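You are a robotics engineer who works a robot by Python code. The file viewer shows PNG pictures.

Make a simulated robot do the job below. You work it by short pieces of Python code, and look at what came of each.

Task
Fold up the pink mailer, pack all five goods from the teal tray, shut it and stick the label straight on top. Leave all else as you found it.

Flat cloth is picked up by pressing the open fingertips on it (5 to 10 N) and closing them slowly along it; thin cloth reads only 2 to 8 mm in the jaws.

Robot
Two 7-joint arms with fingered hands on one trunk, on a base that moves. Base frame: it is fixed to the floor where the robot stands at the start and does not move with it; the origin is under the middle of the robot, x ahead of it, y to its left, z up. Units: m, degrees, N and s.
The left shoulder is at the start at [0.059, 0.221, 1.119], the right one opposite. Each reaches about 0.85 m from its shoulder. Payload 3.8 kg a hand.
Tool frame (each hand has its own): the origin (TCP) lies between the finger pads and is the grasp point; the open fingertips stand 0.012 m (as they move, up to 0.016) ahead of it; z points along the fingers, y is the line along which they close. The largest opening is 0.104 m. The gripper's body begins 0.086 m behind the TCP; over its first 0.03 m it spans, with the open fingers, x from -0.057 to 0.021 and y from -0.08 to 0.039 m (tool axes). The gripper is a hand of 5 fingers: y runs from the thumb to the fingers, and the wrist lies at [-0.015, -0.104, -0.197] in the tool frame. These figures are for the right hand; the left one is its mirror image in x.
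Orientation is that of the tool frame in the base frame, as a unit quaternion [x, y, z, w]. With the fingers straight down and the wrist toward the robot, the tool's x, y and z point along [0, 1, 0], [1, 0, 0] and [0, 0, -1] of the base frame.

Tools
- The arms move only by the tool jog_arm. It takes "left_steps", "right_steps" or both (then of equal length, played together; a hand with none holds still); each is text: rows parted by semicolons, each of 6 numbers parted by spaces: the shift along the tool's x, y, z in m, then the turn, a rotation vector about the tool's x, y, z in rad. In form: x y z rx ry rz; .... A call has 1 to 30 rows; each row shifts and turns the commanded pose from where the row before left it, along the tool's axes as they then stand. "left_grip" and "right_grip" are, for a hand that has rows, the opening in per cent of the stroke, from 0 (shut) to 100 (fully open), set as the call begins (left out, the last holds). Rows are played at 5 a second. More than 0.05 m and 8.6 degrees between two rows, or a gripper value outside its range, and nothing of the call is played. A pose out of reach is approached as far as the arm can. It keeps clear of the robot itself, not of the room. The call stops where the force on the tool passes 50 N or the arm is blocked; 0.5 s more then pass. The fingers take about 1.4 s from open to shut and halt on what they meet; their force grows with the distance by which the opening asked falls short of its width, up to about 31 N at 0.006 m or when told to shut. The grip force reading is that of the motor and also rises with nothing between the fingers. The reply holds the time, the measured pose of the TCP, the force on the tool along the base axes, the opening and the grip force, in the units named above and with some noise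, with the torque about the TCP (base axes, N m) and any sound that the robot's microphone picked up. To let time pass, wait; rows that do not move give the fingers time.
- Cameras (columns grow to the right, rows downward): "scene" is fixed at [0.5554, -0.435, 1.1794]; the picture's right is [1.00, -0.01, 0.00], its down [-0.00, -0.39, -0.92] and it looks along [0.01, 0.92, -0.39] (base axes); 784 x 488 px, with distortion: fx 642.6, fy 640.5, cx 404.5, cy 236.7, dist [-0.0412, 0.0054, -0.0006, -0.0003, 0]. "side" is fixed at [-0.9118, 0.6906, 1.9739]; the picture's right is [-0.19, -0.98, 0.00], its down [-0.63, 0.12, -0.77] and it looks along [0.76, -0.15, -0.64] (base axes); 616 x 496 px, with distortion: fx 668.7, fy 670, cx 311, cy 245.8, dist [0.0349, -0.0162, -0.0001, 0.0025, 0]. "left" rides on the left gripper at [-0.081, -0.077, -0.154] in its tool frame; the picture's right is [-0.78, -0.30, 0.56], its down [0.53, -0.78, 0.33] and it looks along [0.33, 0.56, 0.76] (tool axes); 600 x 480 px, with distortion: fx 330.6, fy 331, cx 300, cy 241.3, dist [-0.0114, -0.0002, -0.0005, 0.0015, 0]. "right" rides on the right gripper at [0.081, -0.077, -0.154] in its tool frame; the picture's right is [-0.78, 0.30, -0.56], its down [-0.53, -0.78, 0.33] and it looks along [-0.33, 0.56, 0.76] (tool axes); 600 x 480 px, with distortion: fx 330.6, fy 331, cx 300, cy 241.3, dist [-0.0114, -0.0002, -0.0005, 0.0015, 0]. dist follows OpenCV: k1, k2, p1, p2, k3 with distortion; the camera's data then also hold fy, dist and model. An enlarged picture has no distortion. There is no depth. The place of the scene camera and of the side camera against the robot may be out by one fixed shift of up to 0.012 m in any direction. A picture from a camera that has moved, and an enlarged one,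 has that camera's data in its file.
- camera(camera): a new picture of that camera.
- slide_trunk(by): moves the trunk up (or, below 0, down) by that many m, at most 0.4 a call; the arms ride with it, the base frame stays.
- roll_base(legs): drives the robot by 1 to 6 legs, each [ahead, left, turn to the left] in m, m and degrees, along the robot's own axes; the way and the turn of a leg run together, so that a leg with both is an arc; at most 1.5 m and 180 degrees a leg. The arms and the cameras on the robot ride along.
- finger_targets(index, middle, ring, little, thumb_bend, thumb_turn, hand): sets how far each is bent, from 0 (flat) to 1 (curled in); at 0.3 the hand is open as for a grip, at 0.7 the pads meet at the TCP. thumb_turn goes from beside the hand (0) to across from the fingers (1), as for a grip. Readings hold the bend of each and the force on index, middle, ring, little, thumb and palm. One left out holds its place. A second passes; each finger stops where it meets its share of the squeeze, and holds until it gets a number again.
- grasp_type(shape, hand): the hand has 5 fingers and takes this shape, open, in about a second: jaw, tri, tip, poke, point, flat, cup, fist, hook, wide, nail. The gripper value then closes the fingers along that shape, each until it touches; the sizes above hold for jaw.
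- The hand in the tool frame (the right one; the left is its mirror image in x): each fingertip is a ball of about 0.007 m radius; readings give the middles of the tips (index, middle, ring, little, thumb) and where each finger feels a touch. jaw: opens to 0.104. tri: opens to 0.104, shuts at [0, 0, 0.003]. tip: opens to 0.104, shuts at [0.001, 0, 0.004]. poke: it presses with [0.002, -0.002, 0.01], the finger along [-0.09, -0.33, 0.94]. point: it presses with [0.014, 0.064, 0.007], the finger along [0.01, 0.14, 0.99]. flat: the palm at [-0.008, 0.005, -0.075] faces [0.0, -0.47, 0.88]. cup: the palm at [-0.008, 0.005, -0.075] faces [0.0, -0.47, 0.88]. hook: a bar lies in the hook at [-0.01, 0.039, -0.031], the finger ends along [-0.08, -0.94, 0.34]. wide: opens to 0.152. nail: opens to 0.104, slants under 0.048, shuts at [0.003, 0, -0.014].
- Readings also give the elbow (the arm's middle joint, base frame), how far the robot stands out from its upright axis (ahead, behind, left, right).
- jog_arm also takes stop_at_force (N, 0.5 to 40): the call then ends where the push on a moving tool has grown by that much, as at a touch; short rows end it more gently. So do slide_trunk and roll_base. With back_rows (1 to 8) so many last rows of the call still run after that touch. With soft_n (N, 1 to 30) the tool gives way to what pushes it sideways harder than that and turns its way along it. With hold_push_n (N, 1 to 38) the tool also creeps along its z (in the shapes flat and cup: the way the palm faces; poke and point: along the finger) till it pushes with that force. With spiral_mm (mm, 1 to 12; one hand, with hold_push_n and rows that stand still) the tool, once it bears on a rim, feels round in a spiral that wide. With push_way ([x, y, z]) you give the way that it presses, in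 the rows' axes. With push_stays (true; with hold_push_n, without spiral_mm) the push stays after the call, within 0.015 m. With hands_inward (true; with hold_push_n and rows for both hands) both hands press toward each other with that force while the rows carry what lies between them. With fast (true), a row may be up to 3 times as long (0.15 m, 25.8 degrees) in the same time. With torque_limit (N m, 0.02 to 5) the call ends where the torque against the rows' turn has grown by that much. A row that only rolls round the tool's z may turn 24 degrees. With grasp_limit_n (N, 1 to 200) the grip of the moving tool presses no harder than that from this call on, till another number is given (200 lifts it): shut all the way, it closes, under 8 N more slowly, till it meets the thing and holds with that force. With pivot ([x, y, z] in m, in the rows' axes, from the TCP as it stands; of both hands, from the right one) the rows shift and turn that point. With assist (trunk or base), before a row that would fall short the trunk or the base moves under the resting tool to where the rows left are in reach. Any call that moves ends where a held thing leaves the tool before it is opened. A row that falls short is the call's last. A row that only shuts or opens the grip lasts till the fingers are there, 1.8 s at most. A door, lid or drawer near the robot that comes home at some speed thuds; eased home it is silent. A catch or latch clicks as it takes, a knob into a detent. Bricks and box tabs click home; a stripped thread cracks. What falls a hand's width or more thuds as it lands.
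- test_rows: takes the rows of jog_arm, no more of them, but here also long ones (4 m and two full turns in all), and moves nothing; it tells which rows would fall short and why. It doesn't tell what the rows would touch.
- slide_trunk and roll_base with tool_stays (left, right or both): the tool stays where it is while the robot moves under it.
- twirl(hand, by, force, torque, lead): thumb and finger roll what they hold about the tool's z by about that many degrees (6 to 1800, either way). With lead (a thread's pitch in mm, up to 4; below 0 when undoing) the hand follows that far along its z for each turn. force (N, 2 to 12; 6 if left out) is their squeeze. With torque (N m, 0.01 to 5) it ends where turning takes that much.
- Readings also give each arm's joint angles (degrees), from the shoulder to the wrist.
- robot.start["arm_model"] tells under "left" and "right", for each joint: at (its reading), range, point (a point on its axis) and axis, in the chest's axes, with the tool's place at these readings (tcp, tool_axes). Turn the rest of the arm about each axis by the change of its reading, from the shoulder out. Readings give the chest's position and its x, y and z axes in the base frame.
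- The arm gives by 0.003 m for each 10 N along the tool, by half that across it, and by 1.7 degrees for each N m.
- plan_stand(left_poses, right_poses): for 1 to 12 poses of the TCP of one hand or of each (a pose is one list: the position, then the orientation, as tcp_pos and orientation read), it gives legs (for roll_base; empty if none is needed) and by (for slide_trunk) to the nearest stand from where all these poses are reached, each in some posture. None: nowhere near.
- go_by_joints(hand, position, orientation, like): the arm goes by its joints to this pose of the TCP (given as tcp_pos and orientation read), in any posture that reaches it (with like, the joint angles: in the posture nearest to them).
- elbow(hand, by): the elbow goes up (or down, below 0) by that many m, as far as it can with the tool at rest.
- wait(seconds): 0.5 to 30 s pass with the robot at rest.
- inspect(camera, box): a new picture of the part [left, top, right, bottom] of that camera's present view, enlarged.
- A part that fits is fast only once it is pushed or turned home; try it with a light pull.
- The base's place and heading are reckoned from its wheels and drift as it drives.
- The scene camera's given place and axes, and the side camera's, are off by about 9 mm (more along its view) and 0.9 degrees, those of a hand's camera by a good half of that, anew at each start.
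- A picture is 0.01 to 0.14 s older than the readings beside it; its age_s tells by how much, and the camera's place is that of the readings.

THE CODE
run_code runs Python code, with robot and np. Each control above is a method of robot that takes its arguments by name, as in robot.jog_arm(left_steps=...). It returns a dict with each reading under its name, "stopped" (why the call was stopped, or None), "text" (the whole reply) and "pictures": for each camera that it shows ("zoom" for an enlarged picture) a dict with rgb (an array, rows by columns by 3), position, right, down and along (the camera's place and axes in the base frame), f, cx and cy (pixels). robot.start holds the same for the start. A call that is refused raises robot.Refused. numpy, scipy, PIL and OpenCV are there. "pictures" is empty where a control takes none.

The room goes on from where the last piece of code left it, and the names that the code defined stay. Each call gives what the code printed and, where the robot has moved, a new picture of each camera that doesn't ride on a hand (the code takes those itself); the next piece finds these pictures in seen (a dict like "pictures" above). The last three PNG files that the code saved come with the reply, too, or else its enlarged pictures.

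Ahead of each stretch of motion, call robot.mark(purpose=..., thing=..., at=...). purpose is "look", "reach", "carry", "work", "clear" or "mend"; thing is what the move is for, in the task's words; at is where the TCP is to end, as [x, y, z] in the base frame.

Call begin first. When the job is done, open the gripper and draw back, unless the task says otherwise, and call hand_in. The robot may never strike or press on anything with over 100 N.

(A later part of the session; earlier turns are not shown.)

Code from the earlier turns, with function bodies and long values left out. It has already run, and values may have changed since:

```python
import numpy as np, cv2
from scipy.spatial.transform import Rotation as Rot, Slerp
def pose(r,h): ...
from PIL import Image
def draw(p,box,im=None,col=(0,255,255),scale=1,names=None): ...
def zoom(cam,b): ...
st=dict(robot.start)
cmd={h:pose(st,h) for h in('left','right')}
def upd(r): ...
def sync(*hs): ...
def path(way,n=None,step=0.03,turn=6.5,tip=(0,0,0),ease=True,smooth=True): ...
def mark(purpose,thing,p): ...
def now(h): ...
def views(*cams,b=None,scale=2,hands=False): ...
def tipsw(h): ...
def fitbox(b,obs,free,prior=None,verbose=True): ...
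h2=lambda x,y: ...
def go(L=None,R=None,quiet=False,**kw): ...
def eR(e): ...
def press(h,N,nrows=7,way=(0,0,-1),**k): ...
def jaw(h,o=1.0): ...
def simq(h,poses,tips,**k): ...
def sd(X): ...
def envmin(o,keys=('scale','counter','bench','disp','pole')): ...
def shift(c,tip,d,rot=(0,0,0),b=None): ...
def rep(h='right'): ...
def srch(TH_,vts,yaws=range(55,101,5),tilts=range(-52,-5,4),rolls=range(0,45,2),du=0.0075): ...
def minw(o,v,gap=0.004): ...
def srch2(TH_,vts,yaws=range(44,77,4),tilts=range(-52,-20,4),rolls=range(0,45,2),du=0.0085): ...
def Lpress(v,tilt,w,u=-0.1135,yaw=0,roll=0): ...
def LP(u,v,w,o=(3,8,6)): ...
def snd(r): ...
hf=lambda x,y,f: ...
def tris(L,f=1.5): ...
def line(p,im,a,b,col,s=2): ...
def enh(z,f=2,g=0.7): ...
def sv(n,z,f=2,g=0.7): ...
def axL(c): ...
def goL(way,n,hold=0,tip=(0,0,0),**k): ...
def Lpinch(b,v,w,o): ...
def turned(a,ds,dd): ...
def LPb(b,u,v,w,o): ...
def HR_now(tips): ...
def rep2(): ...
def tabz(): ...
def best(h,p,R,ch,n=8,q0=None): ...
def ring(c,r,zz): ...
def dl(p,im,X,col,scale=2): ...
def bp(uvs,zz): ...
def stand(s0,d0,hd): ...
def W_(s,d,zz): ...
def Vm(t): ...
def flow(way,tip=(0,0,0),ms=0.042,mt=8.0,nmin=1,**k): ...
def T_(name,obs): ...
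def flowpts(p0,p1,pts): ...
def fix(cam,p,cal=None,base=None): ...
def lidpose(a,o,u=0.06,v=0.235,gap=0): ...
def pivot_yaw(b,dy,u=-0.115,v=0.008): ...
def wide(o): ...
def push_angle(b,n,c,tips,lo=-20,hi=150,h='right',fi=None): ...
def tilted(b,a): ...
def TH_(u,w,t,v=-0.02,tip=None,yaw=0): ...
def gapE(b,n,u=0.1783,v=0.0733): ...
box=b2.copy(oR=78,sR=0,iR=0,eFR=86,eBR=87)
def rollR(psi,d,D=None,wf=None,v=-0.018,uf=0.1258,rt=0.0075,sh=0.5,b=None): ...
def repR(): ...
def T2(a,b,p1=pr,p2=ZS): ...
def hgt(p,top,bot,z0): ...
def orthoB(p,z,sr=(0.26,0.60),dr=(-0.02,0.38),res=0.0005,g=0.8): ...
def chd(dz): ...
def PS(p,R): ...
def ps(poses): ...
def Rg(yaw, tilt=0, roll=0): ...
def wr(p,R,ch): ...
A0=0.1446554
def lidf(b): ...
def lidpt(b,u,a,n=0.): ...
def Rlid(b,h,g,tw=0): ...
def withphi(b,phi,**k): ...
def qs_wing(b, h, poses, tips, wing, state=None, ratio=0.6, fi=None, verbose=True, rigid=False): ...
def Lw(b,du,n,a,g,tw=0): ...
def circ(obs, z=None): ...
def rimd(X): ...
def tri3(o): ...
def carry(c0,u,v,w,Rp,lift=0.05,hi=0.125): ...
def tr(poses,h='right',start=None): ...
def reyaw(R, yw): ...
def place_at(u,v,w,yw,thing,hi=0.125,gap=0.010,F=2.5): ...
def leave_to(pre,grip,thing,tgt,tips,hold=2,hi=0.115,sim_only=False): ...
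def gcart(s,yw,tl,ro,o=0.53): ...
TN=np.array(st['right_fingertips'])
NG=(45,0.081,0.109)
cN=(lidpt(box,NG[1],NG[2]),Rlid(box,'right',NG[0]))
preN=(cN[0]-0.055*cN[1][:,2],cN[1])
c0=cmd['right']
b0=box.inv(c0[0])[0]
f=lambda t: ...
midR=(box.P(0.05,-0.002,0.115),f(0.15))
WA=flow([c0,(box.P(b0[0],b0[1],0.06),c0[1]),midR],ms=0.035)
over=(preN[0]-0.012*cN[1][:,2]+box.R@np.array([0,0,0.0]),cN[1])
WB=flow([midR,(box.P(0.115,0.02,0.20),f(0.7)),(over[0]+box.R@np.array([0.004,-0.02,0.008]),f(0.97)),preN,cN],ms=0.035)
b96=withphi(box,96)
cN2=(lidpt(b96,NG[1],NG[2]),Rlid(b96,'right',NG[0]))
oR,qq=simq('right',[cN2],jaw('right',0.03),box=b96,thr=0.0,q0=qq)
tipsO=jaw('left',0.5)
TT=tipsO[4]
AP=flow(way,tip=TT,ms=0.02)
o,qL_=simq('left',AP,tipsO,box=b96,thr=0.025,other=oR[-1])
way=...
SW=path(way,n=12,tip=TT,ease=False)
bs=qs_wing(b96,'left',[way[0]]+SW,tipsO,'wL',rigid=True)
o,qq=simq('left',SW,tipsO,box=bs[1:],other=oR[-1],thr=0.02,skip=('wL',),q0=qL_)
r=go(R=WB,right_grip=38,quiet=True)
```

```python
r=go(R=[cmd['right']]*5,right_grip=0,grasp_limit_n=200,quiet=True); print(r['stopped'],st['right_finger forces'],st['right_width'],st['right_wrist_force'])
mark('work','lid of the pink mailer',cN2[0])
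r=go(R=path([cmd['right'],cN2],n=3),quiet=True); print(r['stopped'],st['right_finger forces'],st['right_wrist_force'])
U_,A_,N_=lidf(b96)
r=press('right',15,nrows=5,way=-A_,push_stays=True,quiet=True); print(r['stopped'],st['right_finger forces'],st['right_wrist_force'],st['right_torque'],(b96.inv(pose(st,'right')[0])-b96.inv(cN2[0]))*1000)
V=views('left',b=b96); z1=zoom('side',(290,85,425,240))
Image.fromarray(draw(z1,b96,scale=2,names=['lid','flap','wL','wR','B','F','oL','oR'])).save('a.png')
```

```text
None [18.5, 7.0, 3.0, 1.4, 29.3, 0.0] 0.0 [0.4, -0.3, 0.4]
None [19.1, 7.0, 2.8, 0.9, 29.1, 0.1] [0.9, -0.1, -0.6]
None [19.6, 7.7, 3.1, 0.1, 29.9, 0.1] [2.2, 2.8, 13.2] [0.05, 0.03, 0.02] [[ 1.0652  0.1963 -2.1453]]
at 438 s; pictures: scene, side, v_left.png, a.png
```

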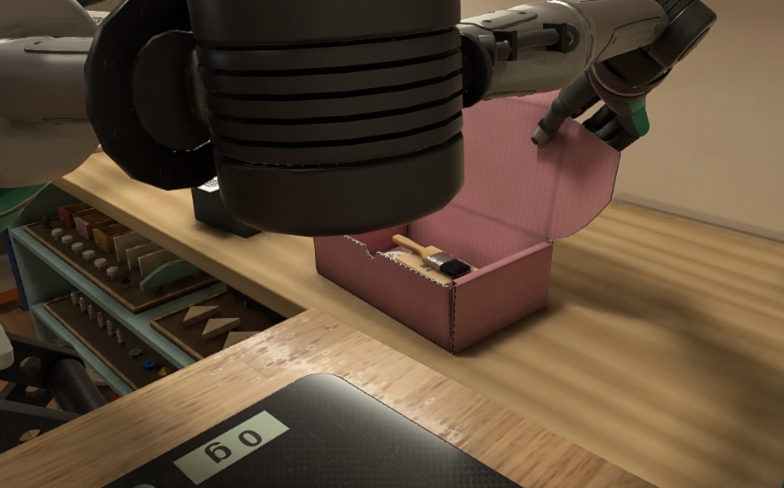

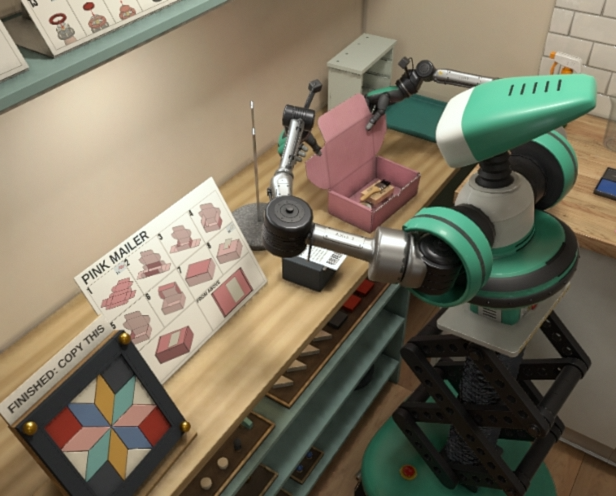

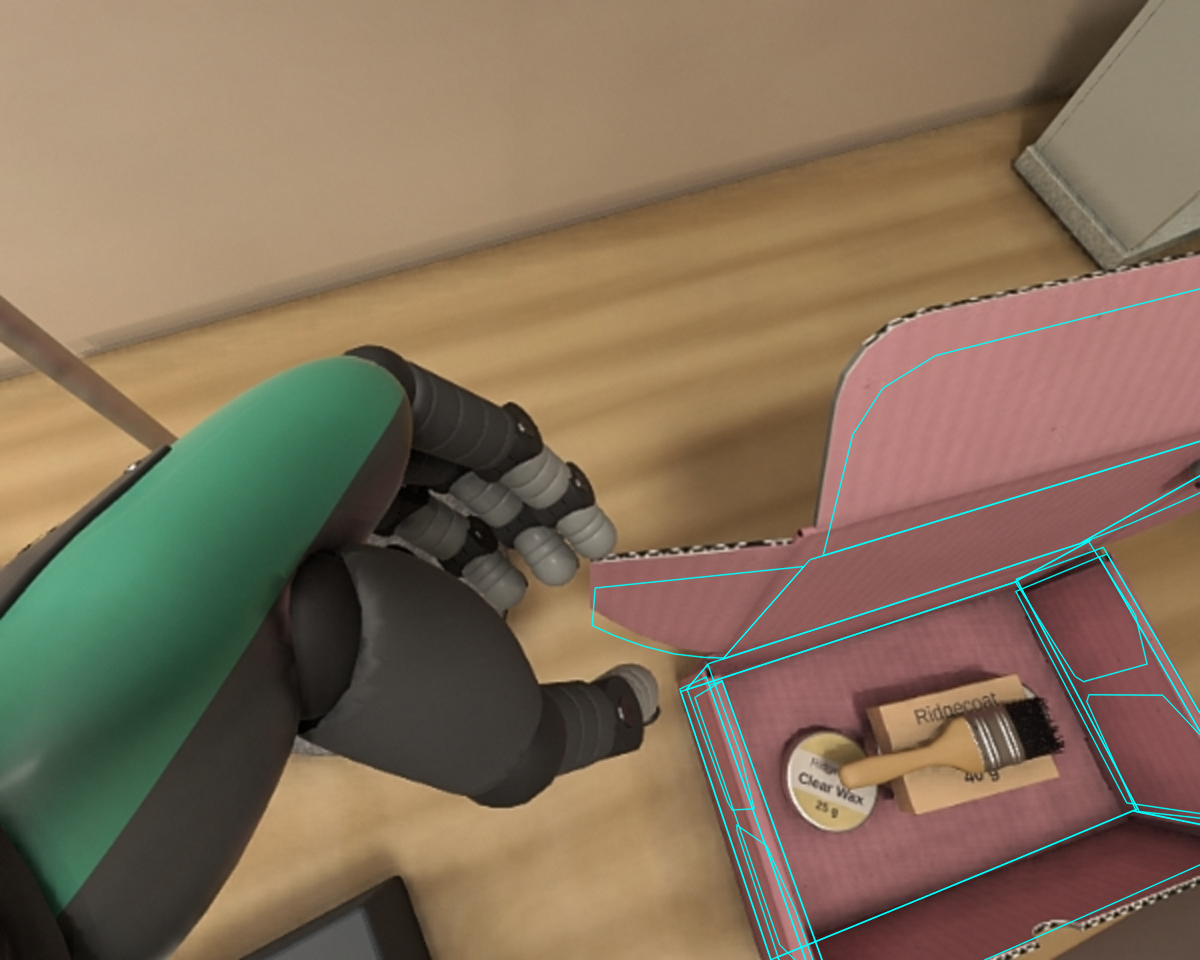

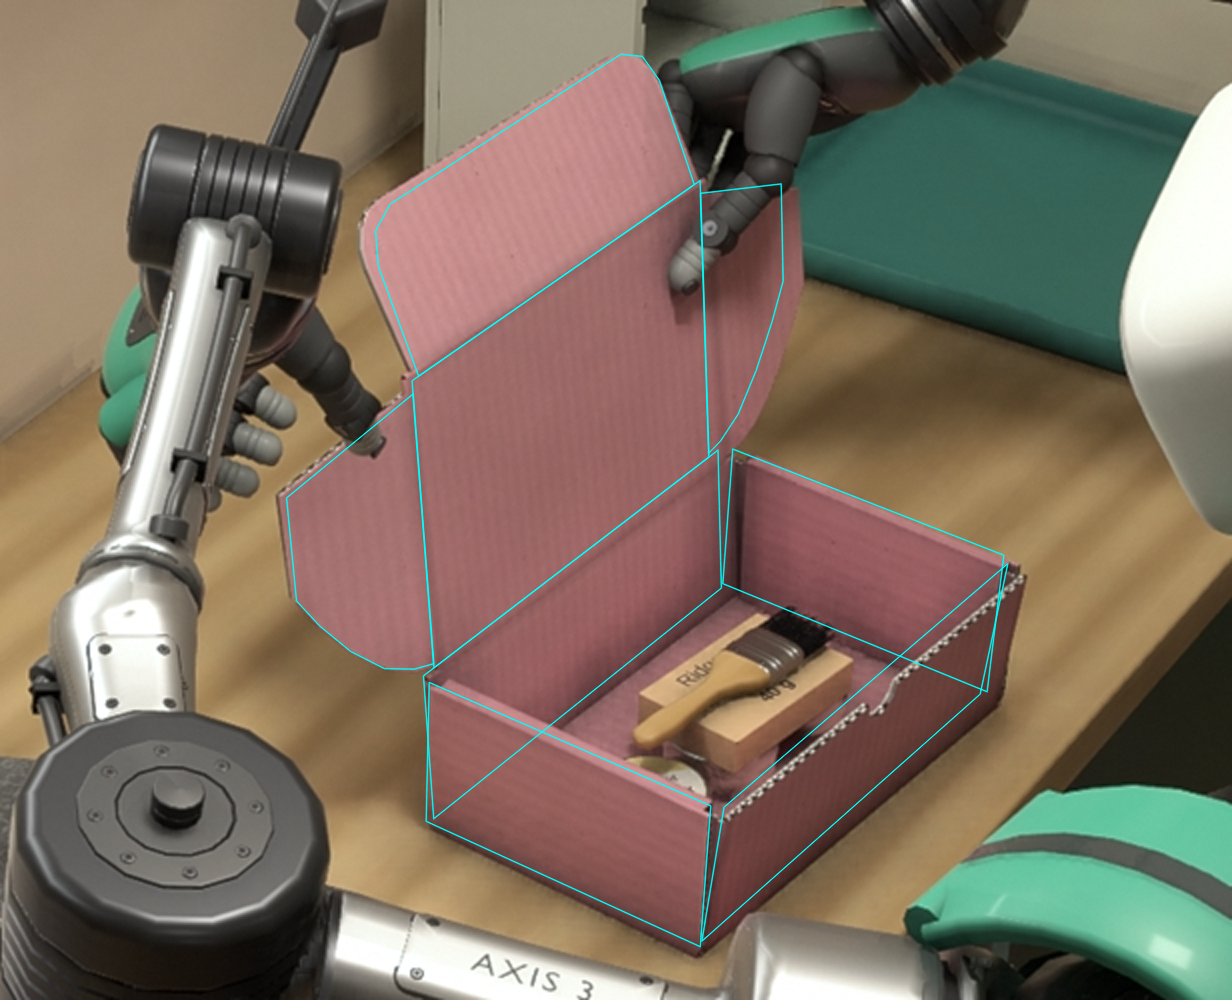

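```python
PL_=V['left']
obs=[(PL_,h2(800,534),'lid',(-105,279)),(PL_,h2(591,560),'wL',(-170,249)),(PL_,h2(592,608),'wL',(-170,201)),(PL_,h2(905,318),'flap',(-82,345)),
 (PL_,h2(680,686),'oL',(-191,71),-3),(z1,h2(403,378),'lid',(-105,279)),(z1,h2(278,492),'wL',(-170,249)),(z1,h2(1024,577),'F',(113,-142),-1.5),(z1,h2(718,818),'F',(-113,-142),-1.5),(z1,h2(626,54),'flap',(82,345)),(z1,h2(797,189),'wR',(170,249))]
box=fitbox(b96,obs,['x','y','yaw','lid','wL','flap','wR'])
print('phi',180-box.a['B']-box.a['lid']); Rl,tl=box.T('lid'); T=tipsw('right'); print((((T-tl)@Rl)-[0,A0,0]).round(4))
Image.fromarray(draw(z1,box,scale=2,names=['lid','flap','wL','wR','B','F','oL','oR'])).save('a.png'); Image.fromarray(draw(PL_,box,scale=2)).save('b.png')
```

```text
fit [0.5902 0.2251 0.8243] -51.32 [0. 0. 0.] {'B': 84.4, 'lid': -3.5, 'wL': -19.1, 'eBL': 90.0, 'F': 85.5, 'eFL': 90.0, 'eFR': 89.0, 'wR': -0.6, 'oL': 90.0, 'sL': 78.0, 'iL': 102.0, 'eBR': 89.0, 'oR': 90.0, 'flap': -21.5, 'sR': 80.0, 'iR': 100.0} res mm [ 0.1  2.  -0.5  0.9 -1.4  0.6  2.6  3.2  9.3 -3.1 -2.  -1.  -3.5  0.4 -0.3  2.4 -1.3  0.8 -3.7  2.4 -0.3  1.3]
phi 99.16129296507128
[[ 0.0758  0.1111 -0.0091]
 [ 0.089   0.0978 -0.01  ]
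 [ 0.1028  0.0887 -0.0102]
 [ 0.1205  0.0891 -0.011 ]
 [ 0.0804  0.1069  0.0018]]
at 438 s; pictures: a.png, b.png
```

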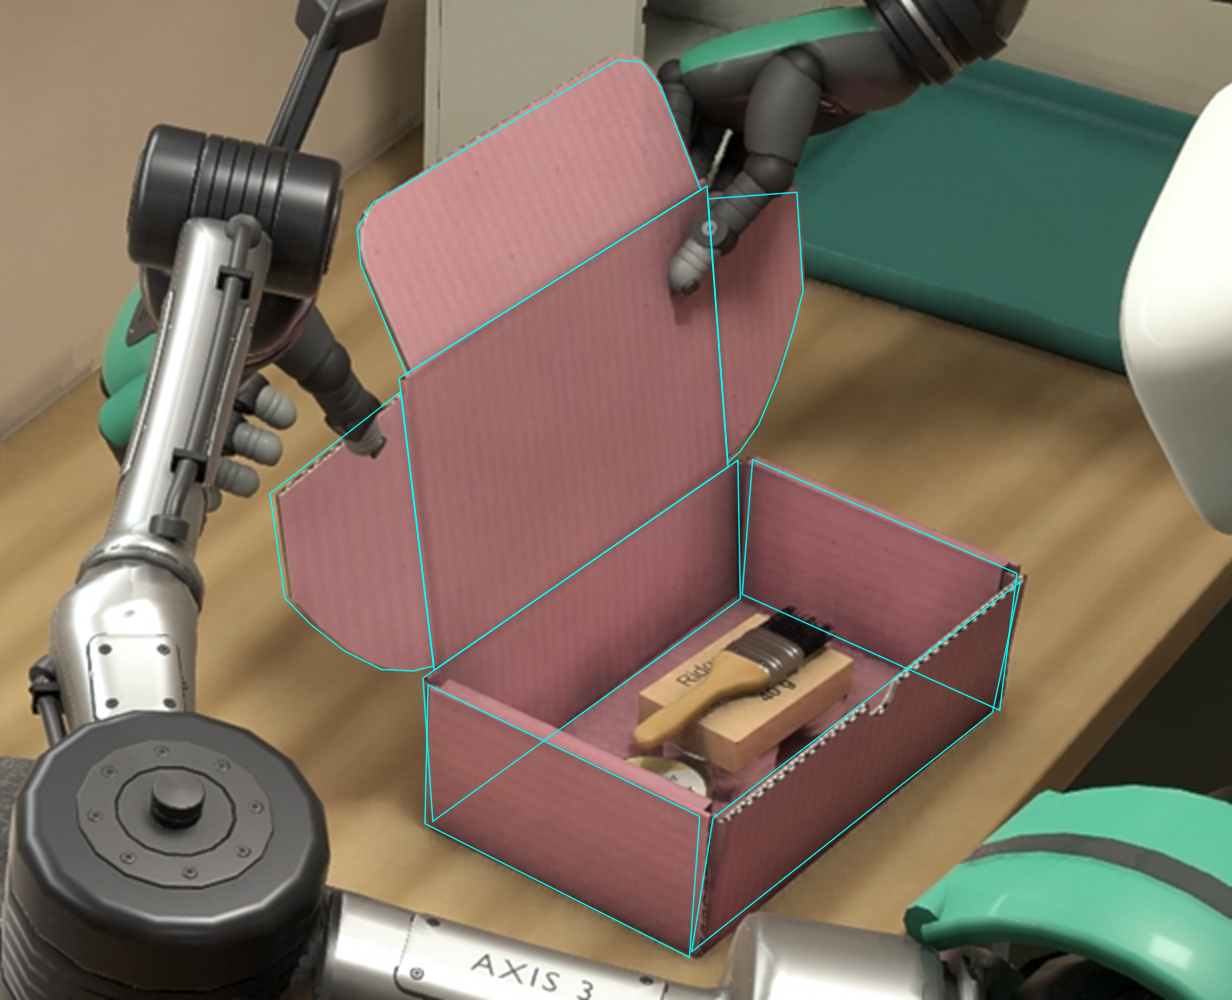

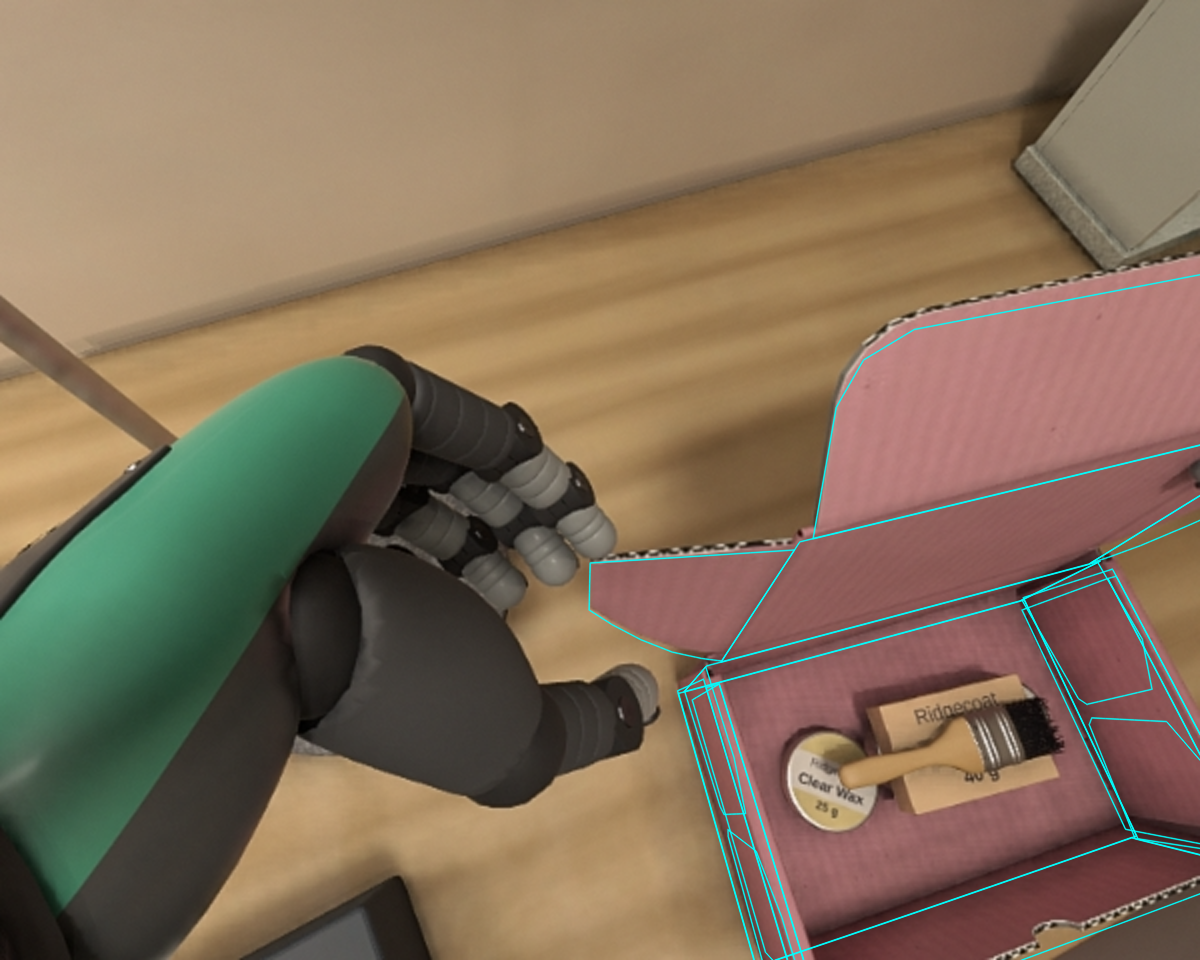

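```python
obs2=obs[:3]+[obs[4],obs[5],obs[6],obs[7],obs[9],obs[10],(z1,h2(738,457),'oR',(191,71),2),(z1,h2(737,589),'floor',(108,68)),(z1,h2(698,955),'floor',(-118,-71),-3),(PL_,h2(1019,590),'floor',(108,68)),(PL_,h2(1137,815),'floor',(108,-68))]
box=fitbox(box,obs2,['x','y','yaw','lid','wL','flap','wR']); print('phi',180-box.a['B']-box.a['lid'])
way=[cmd['left'],Lw(box,-0.050,0.008,0.144,52),Lw(box,-0.042,0.040,0.120,50),Lw(box,-0.042,0.036,0.090,48)]
AP=flow(way,tip=TT,ms=0.02)
o,qL_=simq('left',AP,tipsO,box=box,thr=0.022,other=now('right'))
way=[way[-1],Lw(box,-0.044,0.0,0.084,47),Lw(box,-0.034,-0.031,0.080,45),Lw(box,-0.012,-0.047,0.074,43),Lw(box,0.012,-0.045,0.068,41),Lw(box,0.032,-0.034,0.063,40)]
SW=path(way,n=13,tip=TT,ease=False)
o,qq=simq('left',SW,tipsO,box=box,other=now('right'),thr=0.012,skip=('wL',),q0=qL_); print(len(AP),tr((AP+SW)[:30],'left'))
```

```text
fit [0.5957 0.2224 0.8243] -49.07 [0. 0. 0.] {'B': 84.4, 'lid': -4.4, 'wL': -21.7, 'eBL': 90.0, 'F': 85.5, 'eFL': 90.0, 'eFR': 89.0, 'wR': 8.6, 'oL': 90.0, 'sL': 78.0, 'iL': 102.0, 'eBR': 89.0, 'oR': 90.0, 'flap': -10.0, 'sR': 80.0, 'iR': 100.0} res mm [ 1.4  1.4  1.3  0.5  0.9  0.8 12.8 -1.5 -1.2 -1.5 -2.4  0.4 -1.7 -3.9 -0.1 -1.5  0.2 -0.8  1.2 -3.5 -4.1  3.2  1.5  0.9 -4.8  2.7 -6.6  3.8]
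phi 100.00065496716299
   4  thumb/wL:15 
   5  thumb/wL:13 palm/pole:21 
   6  thumb/wL:10 palm/pole:21 
   7  thumb/wL:2 palm/pole:22 
   8  thumb/wL:-7 ('q', [100.0, 27.0, -88.0, 78.0, 85.0, -46.0, 72.0], 'elb', [-0.54, -0.14, 0.3])
   8  index/lid:11 
   9  index/lid:11 middle/lid:11 
   12   ('q', [97.0, 27.0, -91.0, 95.0, 65.0, -40.0, 102.0], 'elb', [-0.54, -0.14, 0.28])
9 OK
at 438 s; pictures: scene, side
```

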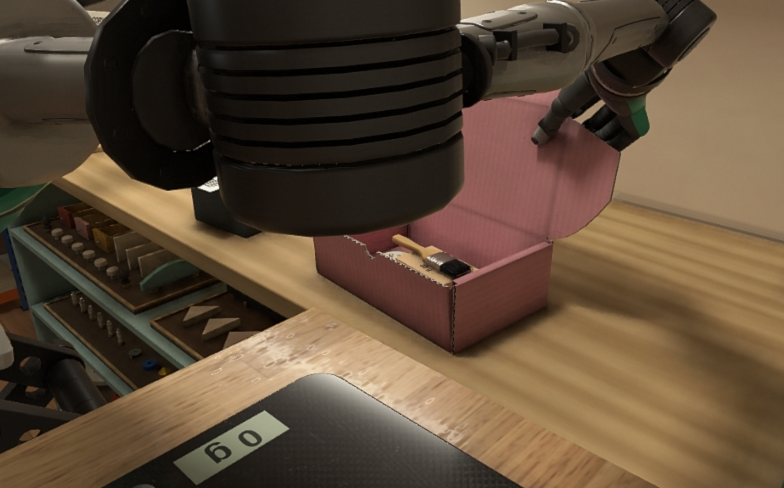

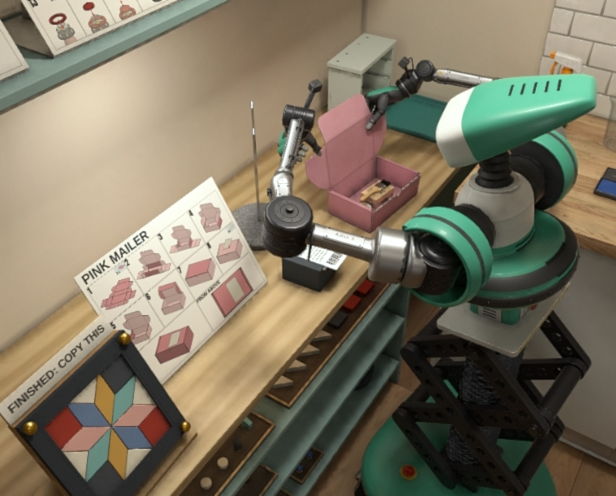

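```python
obs2=[o for o in obs2 if o[2]!='oL']
box=fitbox(box,obs2,['x','y','yaw','lid','wL','flap','wR']); print('phi',180-box.a['B']-box.a['lid'])
way=[cmd['left'],Lw(box,-0.050,0.008,0.144,52),Lw(box,-0.041,0.040,0.122,50),Lw(box,-0.041,0.037,0.092,48)]
AP=flow(way,tip=TT,ms=0.022)
o,qL_=simq('left',AP,tipsO,box=box,thr=0.005,other=now('right')); pm=envmin(o); print(pm)
way=[way[-1],Lw(box,-0.044,0.0,0.084,47),Lw(box,-0.034,-0.031,0.080,45),Lw(box,-0.012,-0.047,0.074,43),Lw(box,0.012,-0.045,0.068,41),Lw(box,0.032,-0.034,0.063,40)]
SW=path(way,n=13,tip=TT,ease=False)
if pm['pole']>=17:
    mark('reach','left wing of the lid',AP[-1][0])
    r=go(L=AP,left_grip=50,quiet=True); print(r['stopped'],((pose(st,'left')[0]-AP[-1][0])*1000).round(1),st['left_finger forces'])
    mark('work','left wing of the lid',SW[-1][0])
    r=go(L=SW[:8],quiet=True); print(r['stopped'],st['left_finger forces'],st['left_wrist_force'],st['right_wrist_force'],r.get('left_touch'))
V=views('left','right',b=box.copy(wL=85))
```

```text
fit [0.5966 0.2211 0.8243] -49.01 [0. 0. 0.] {'B': 84.4, 'lid': -4.9, 'wL': -21.1, 'eBL': 90.0, 'F': 85.5, 'eFL': 90.0, 'eFR': 89.0, 'wR': 8.9, 'oL': 90.0, 'sL': 78.0, 'iL': 102.0, 'eBR': 89.0, 'oR': 90.0, 'flap': -9.4, 'sR': 80.0, 'iR': 100.0} res mm [ 2.3  0.1  2.5  0.3  2.2  0.9 -1.1 -2.3 -1.6  0.1 -0.8 -4.7 -0.1 -2.2  0.4 -1.6  2.1 -4.1 -3.2  2.5  2.7  0.2 -3.2  2.2 -4.7  3. ]
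phi 100.52458822221065
   7  thumb/wL:4 
   8  thumb/wL:-5 ('q', [100.0, 27.0, -88.0, 77.0, 86.0, -46.0, 72.0], 'elb', [-0.54, -0.14, 0.3])
{'scale': 454, 'counter': 389, 'bench': 124, 'disp': 169, 'pole': 22}
None [ 1.9  1.9 -1.7] [0.0, 0.0, 0.1, 0.1, 0.0, 0.0]
None [0.1, 0.1, 0.0, 0.1, 3.1, 0.0] [0.3, 2.7, 0.2] [-1.8, 1.0, 13.0] [None, None, None, None, [-0.0021, -0.0414, 0.0053]]
at 443 s; pictures: scene, side, v_left.png, v_right.png
```

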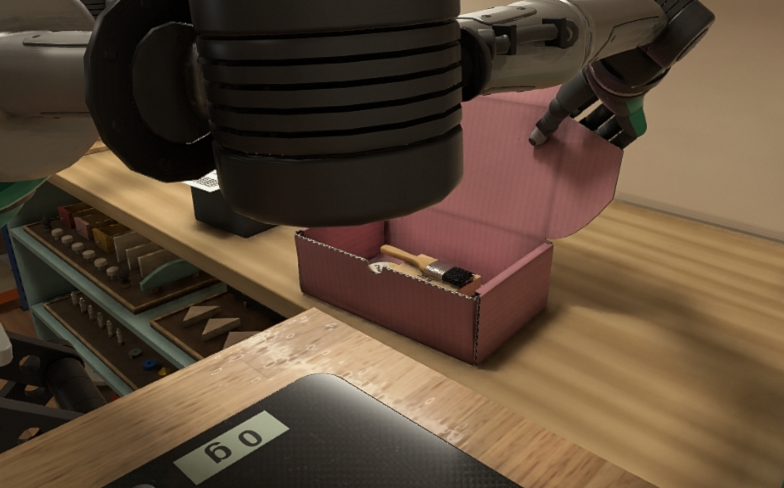

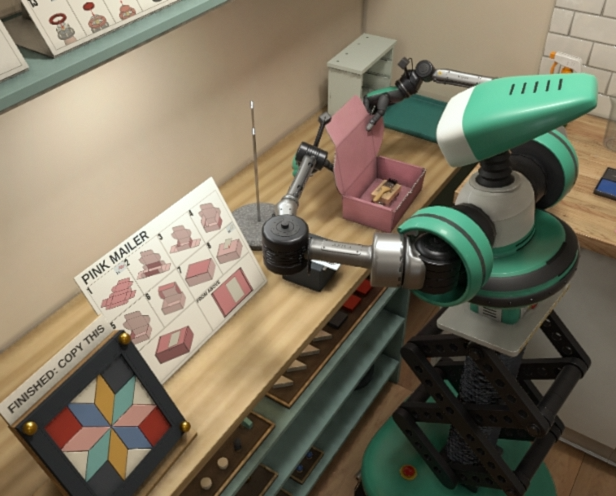

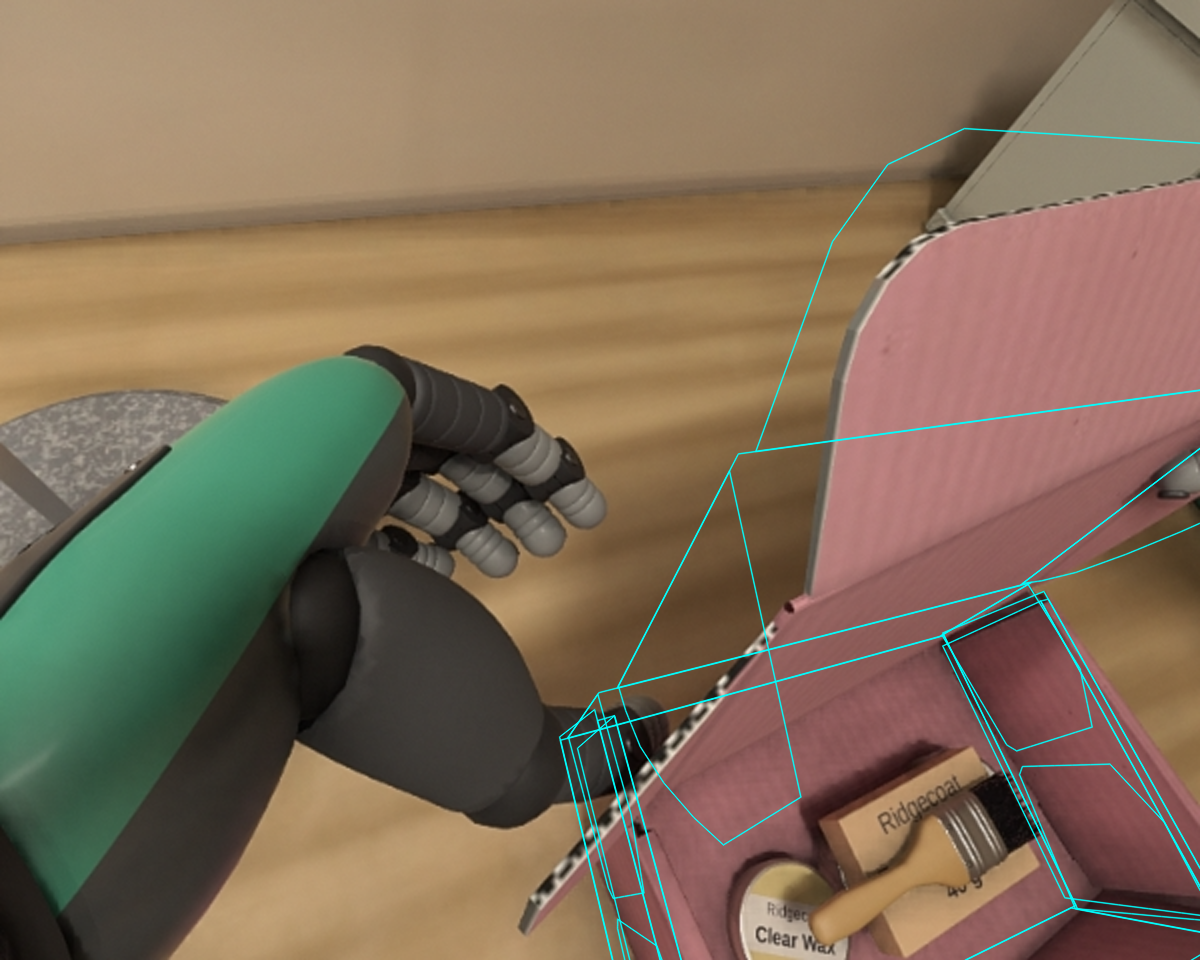

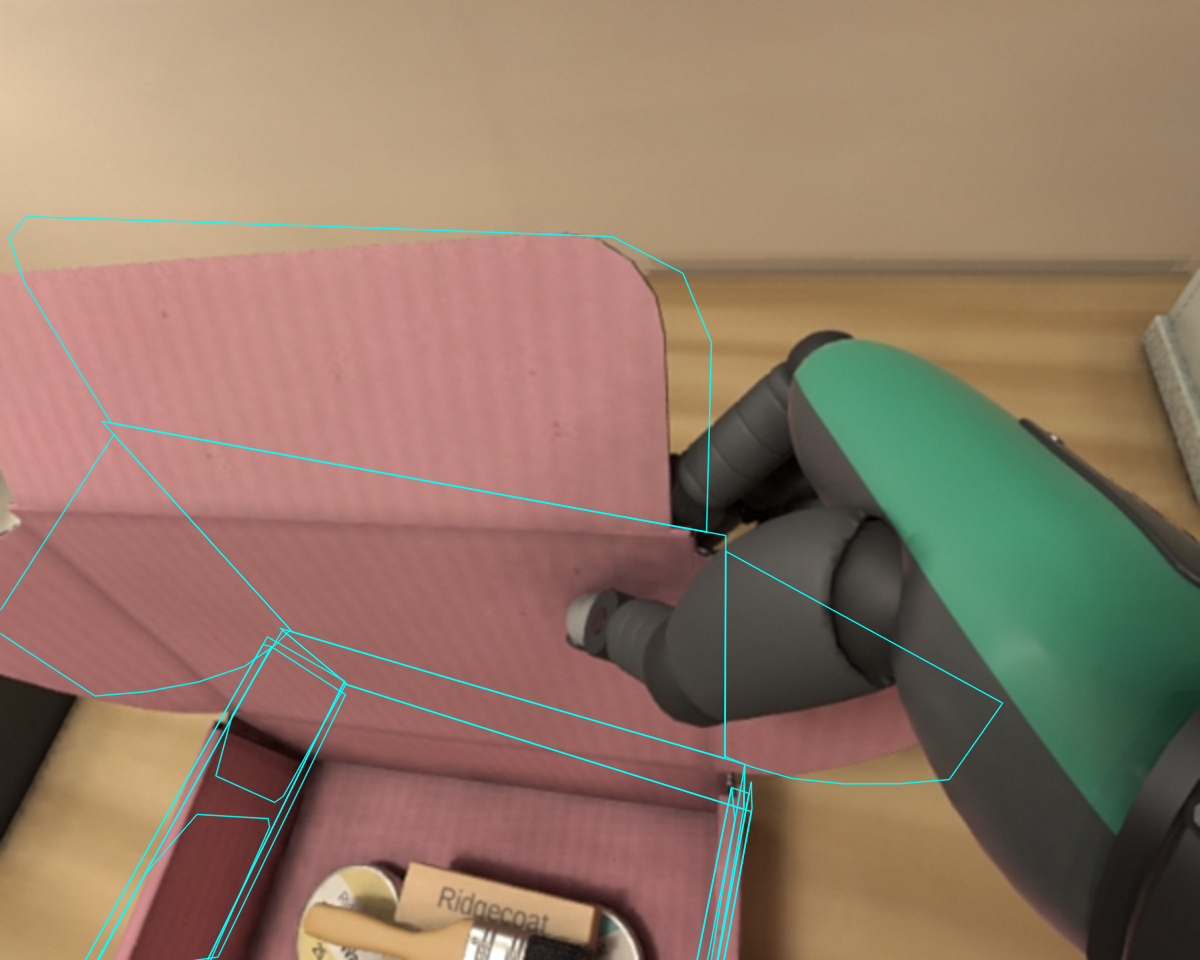

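```python
z1=zoom('side',(290,85,435,245)); z2=zoom('scene',(280,180,570,380))
sv('a.png',z1,2,0.8); sv('b.png',z2,2,0.7)
print(st['right_torque'],st['right_finger forces'],np.array(st['right_fingertips']),st['right_touch'])
```

```text
[-0.01, -0.04, 0.42] [19.7, 6.6, 4.2, 4.5, 37.0, 0.0] [[ 0.0057  0.0025  0.0043]
 [-0.0107  0.0033  0.0041]
 [-0.0266  0.0044  0.0014]
 [-0.0434  0.0049 -0.0125]
 [ 0.0009 -0.0094  0.0032]] [[0.0066, -0.0027, 0.0025], [-0.0114, -0.0015, 0.0024], [-0.0269, -0.0003, 0.0], [-0.0416, 0.0016, -0.0123], [0.0009, -0.0055, 0.0044]]
at 443 s; pictures: a.png, b.png
```

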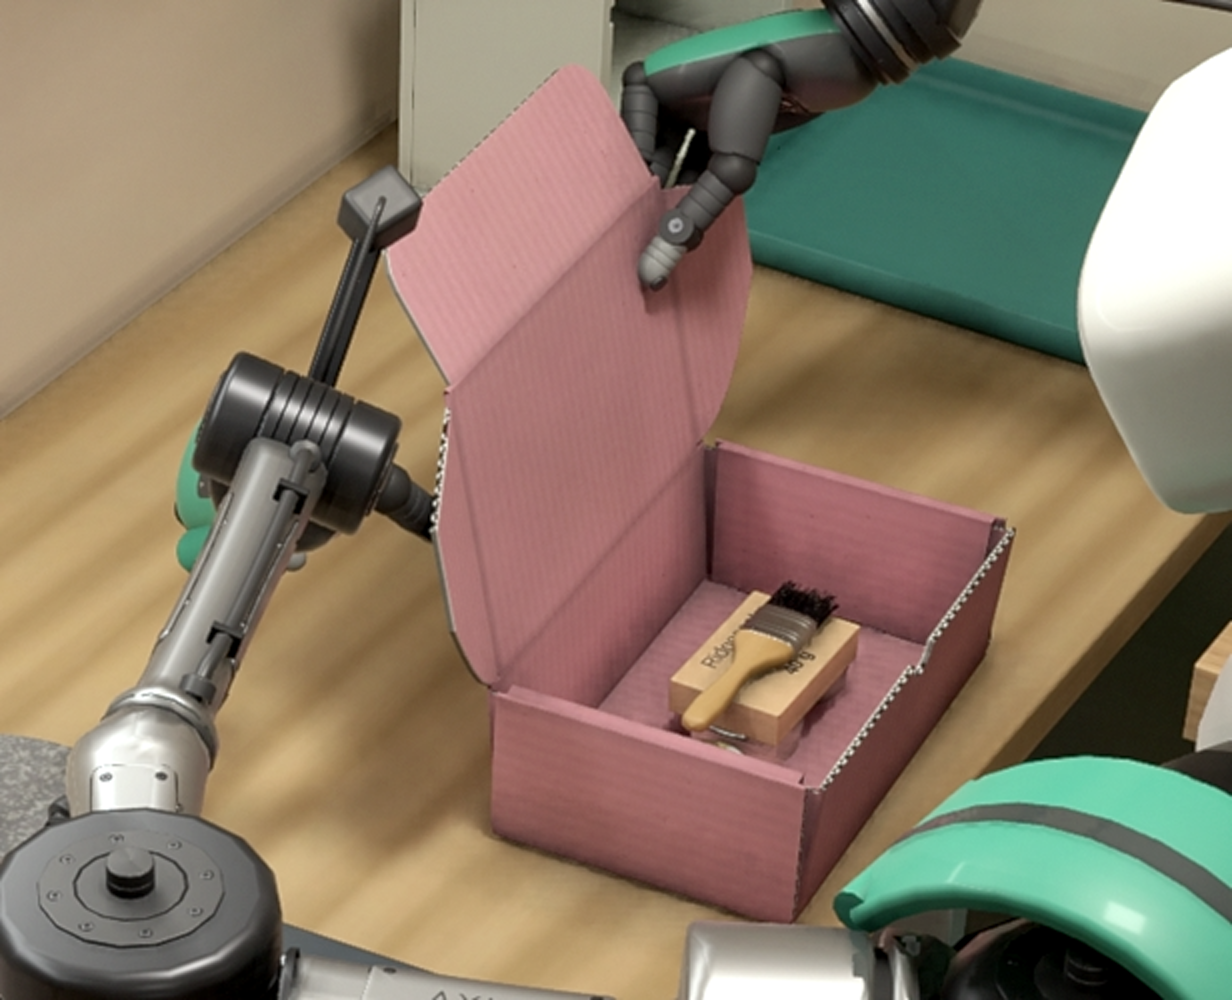

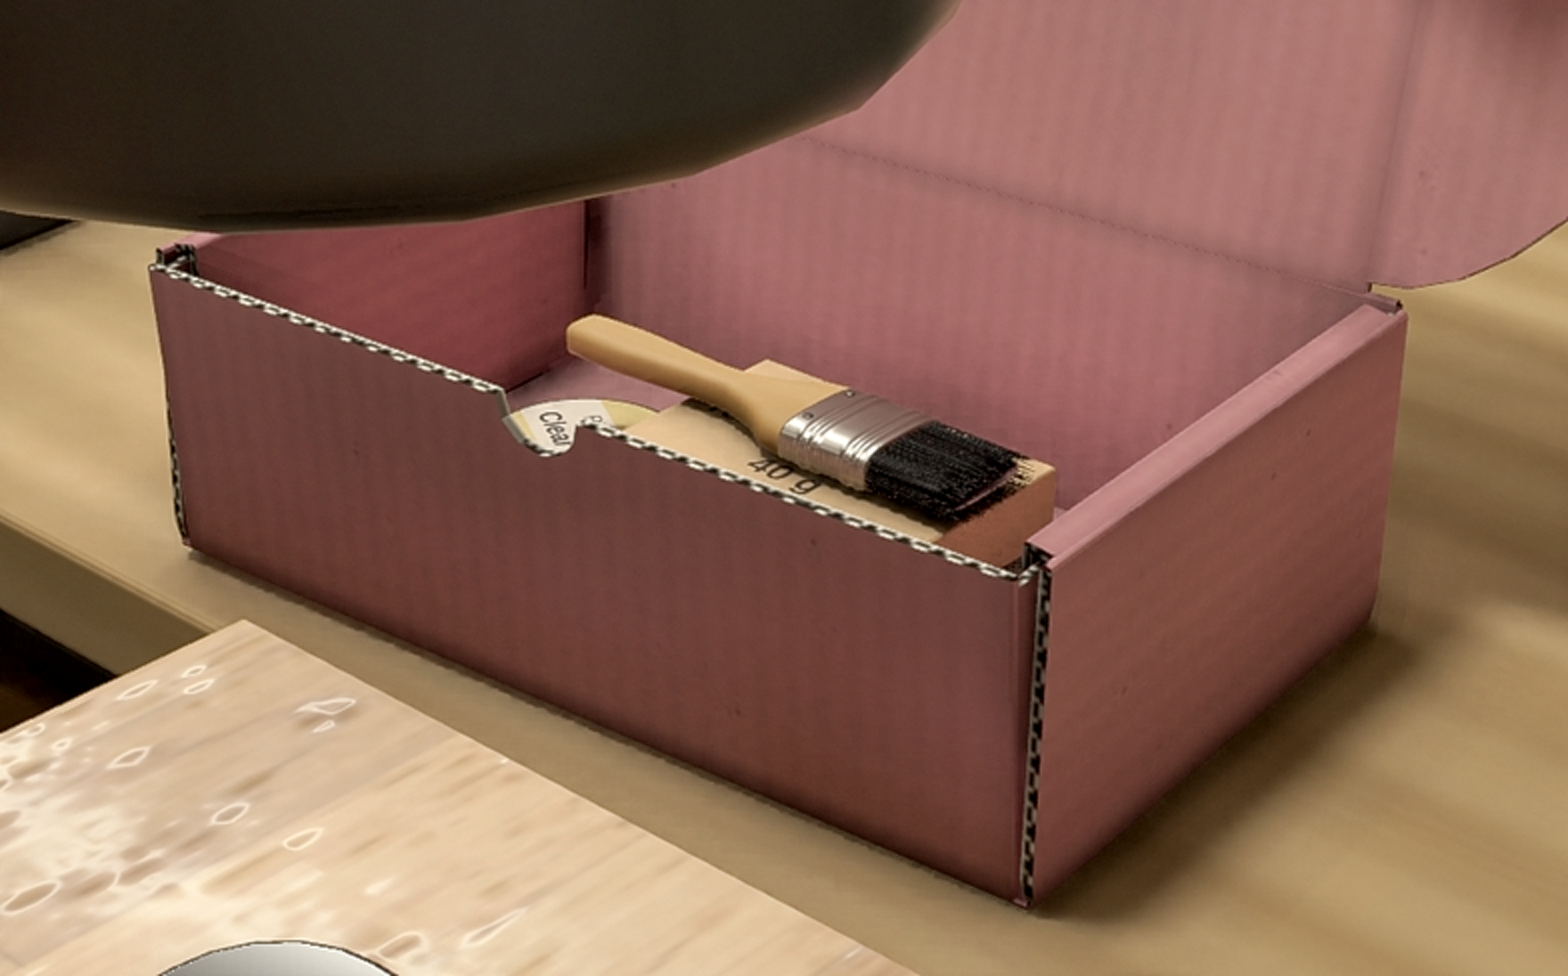

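```python
PL_=V['left']; PR_=V['right']
obs=[(z2,h2(152,266),'F',(-113,-142),-3),(z2,h2(1022,580),'F',(113,-142),-3),(z2,h2(186,546),'floor',(-116,-71),-3),(z2,h2(1028,906),'floor',(117,-71),-3),(z2,h2(1372,620),'floor',(118,70),-3),(z2,h2(1370,288),'lid',(105,144)),
 (z1,h2(447,392),'lid',(-105,279)),(z1,h2(657,177),'lid',(105,279)),(z1,h2(1014,530),'F',(113,-142),-3),(z1,h2(793,920),'floor',(-118,-71),-3),(z1,h2(492,833),'floor',(-118,70),-3),(z1,h2(434,538),'wL',(-170,249)),(z1,h2(455,635),'wL',(-170,201)),(z1,h2(572,64),'flap',(82,345)),
 (PL_,h2(793,607),'lid',(-105,279)),(PL_,h2(535,903),'wL',(-170,249)),(PL_,h2(945,232),'flap',(-82,345)),(PR_,h2(15,512),'lid',(-105,279)),(PR_,h2(692,532),'lid',(105,279))]
b0_=box.copy(wL=20); b0_.yaw=-36
box=fitbox(b0_,obs,['x','y','yaw','lid','wL','flap']); print('phi',180-box.a['B']-box.a['lid'])
print('corners sd',sd(box.P(-0.12,-0.072,0)),sd(box.P(0.12,-0.072,0)))
p,R=pose(st,'left'); X=p+R@np.array(st['left_touch'][4]); Rw,tw_=box.T('wL'); print('touch on wing',((X-tw_)@Rw-[-0.107,A0,0]).round(4),'F box',np.array(st['left_wrist_force'])@box.R)
Rl,tl=box.T('lid'); print('R tips',(((tipsw('right')-tl)@Rl)-[0,A0,0]).round(4))
Image.fromarray(draw(z1,box,scale=2,names=['lid','flap','wL','wR','B','F','oL','oR'])).save('a.png'); Image.fromarray(draw(PL_,box,scale=2)).save('b.png')
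```

```text
fit [0.5884 0.1959 0.8243] -39.4 [0. 0. 0.] {'B': 84.4, 'lid': -6.7, 'wL': 18.7, 'eBL': 90.0, 'F': 85.5, 'eFL': 90.0, 'eFR': 89.0, 'wR': 8.9, 'oL': 90.0, 'sL': 78.0, 'iL': 102.0, 'eBR': 89.0, 'oR': 90.0, 'flap': -19.9, 'sR': 80.0, 'iR': 100.0} res mm [ 0.9  2.2 -2.1  0.1  1.7  2.6  1.2  2.3  2.1  2.   0.3  0.1 -1.8  1.1 -1.2  0.2 -0.1 -0.8 -3.7  5.2 -0.7  1.4 -1.1 -1.7 -1.7  0.4 -2.6  1.7 -0.4  1.6  1.2  1.7  1.7  4.1  1.6  0.3  1.7  1.2]
phi 102.35059453080974
corners sd [[-0.1868  0.0308]] [[0.053  0.0417]]
touch on wing [-0.0223  0.0873 -0.0019] F box [-1.4819  2.2768  0.2   ]
R tips [[ 0.0762  0.1102 -0.007 ]
 [ 0.0876  0.0984 -0.0075]
 [ 0.1006  0.0887 -0.0079]
 [ 0.1221  0.0859 -0.0057]
 [ 0.0786  0.106   0.005 ]]
at 443 s; pictures: a.png, b.png
```

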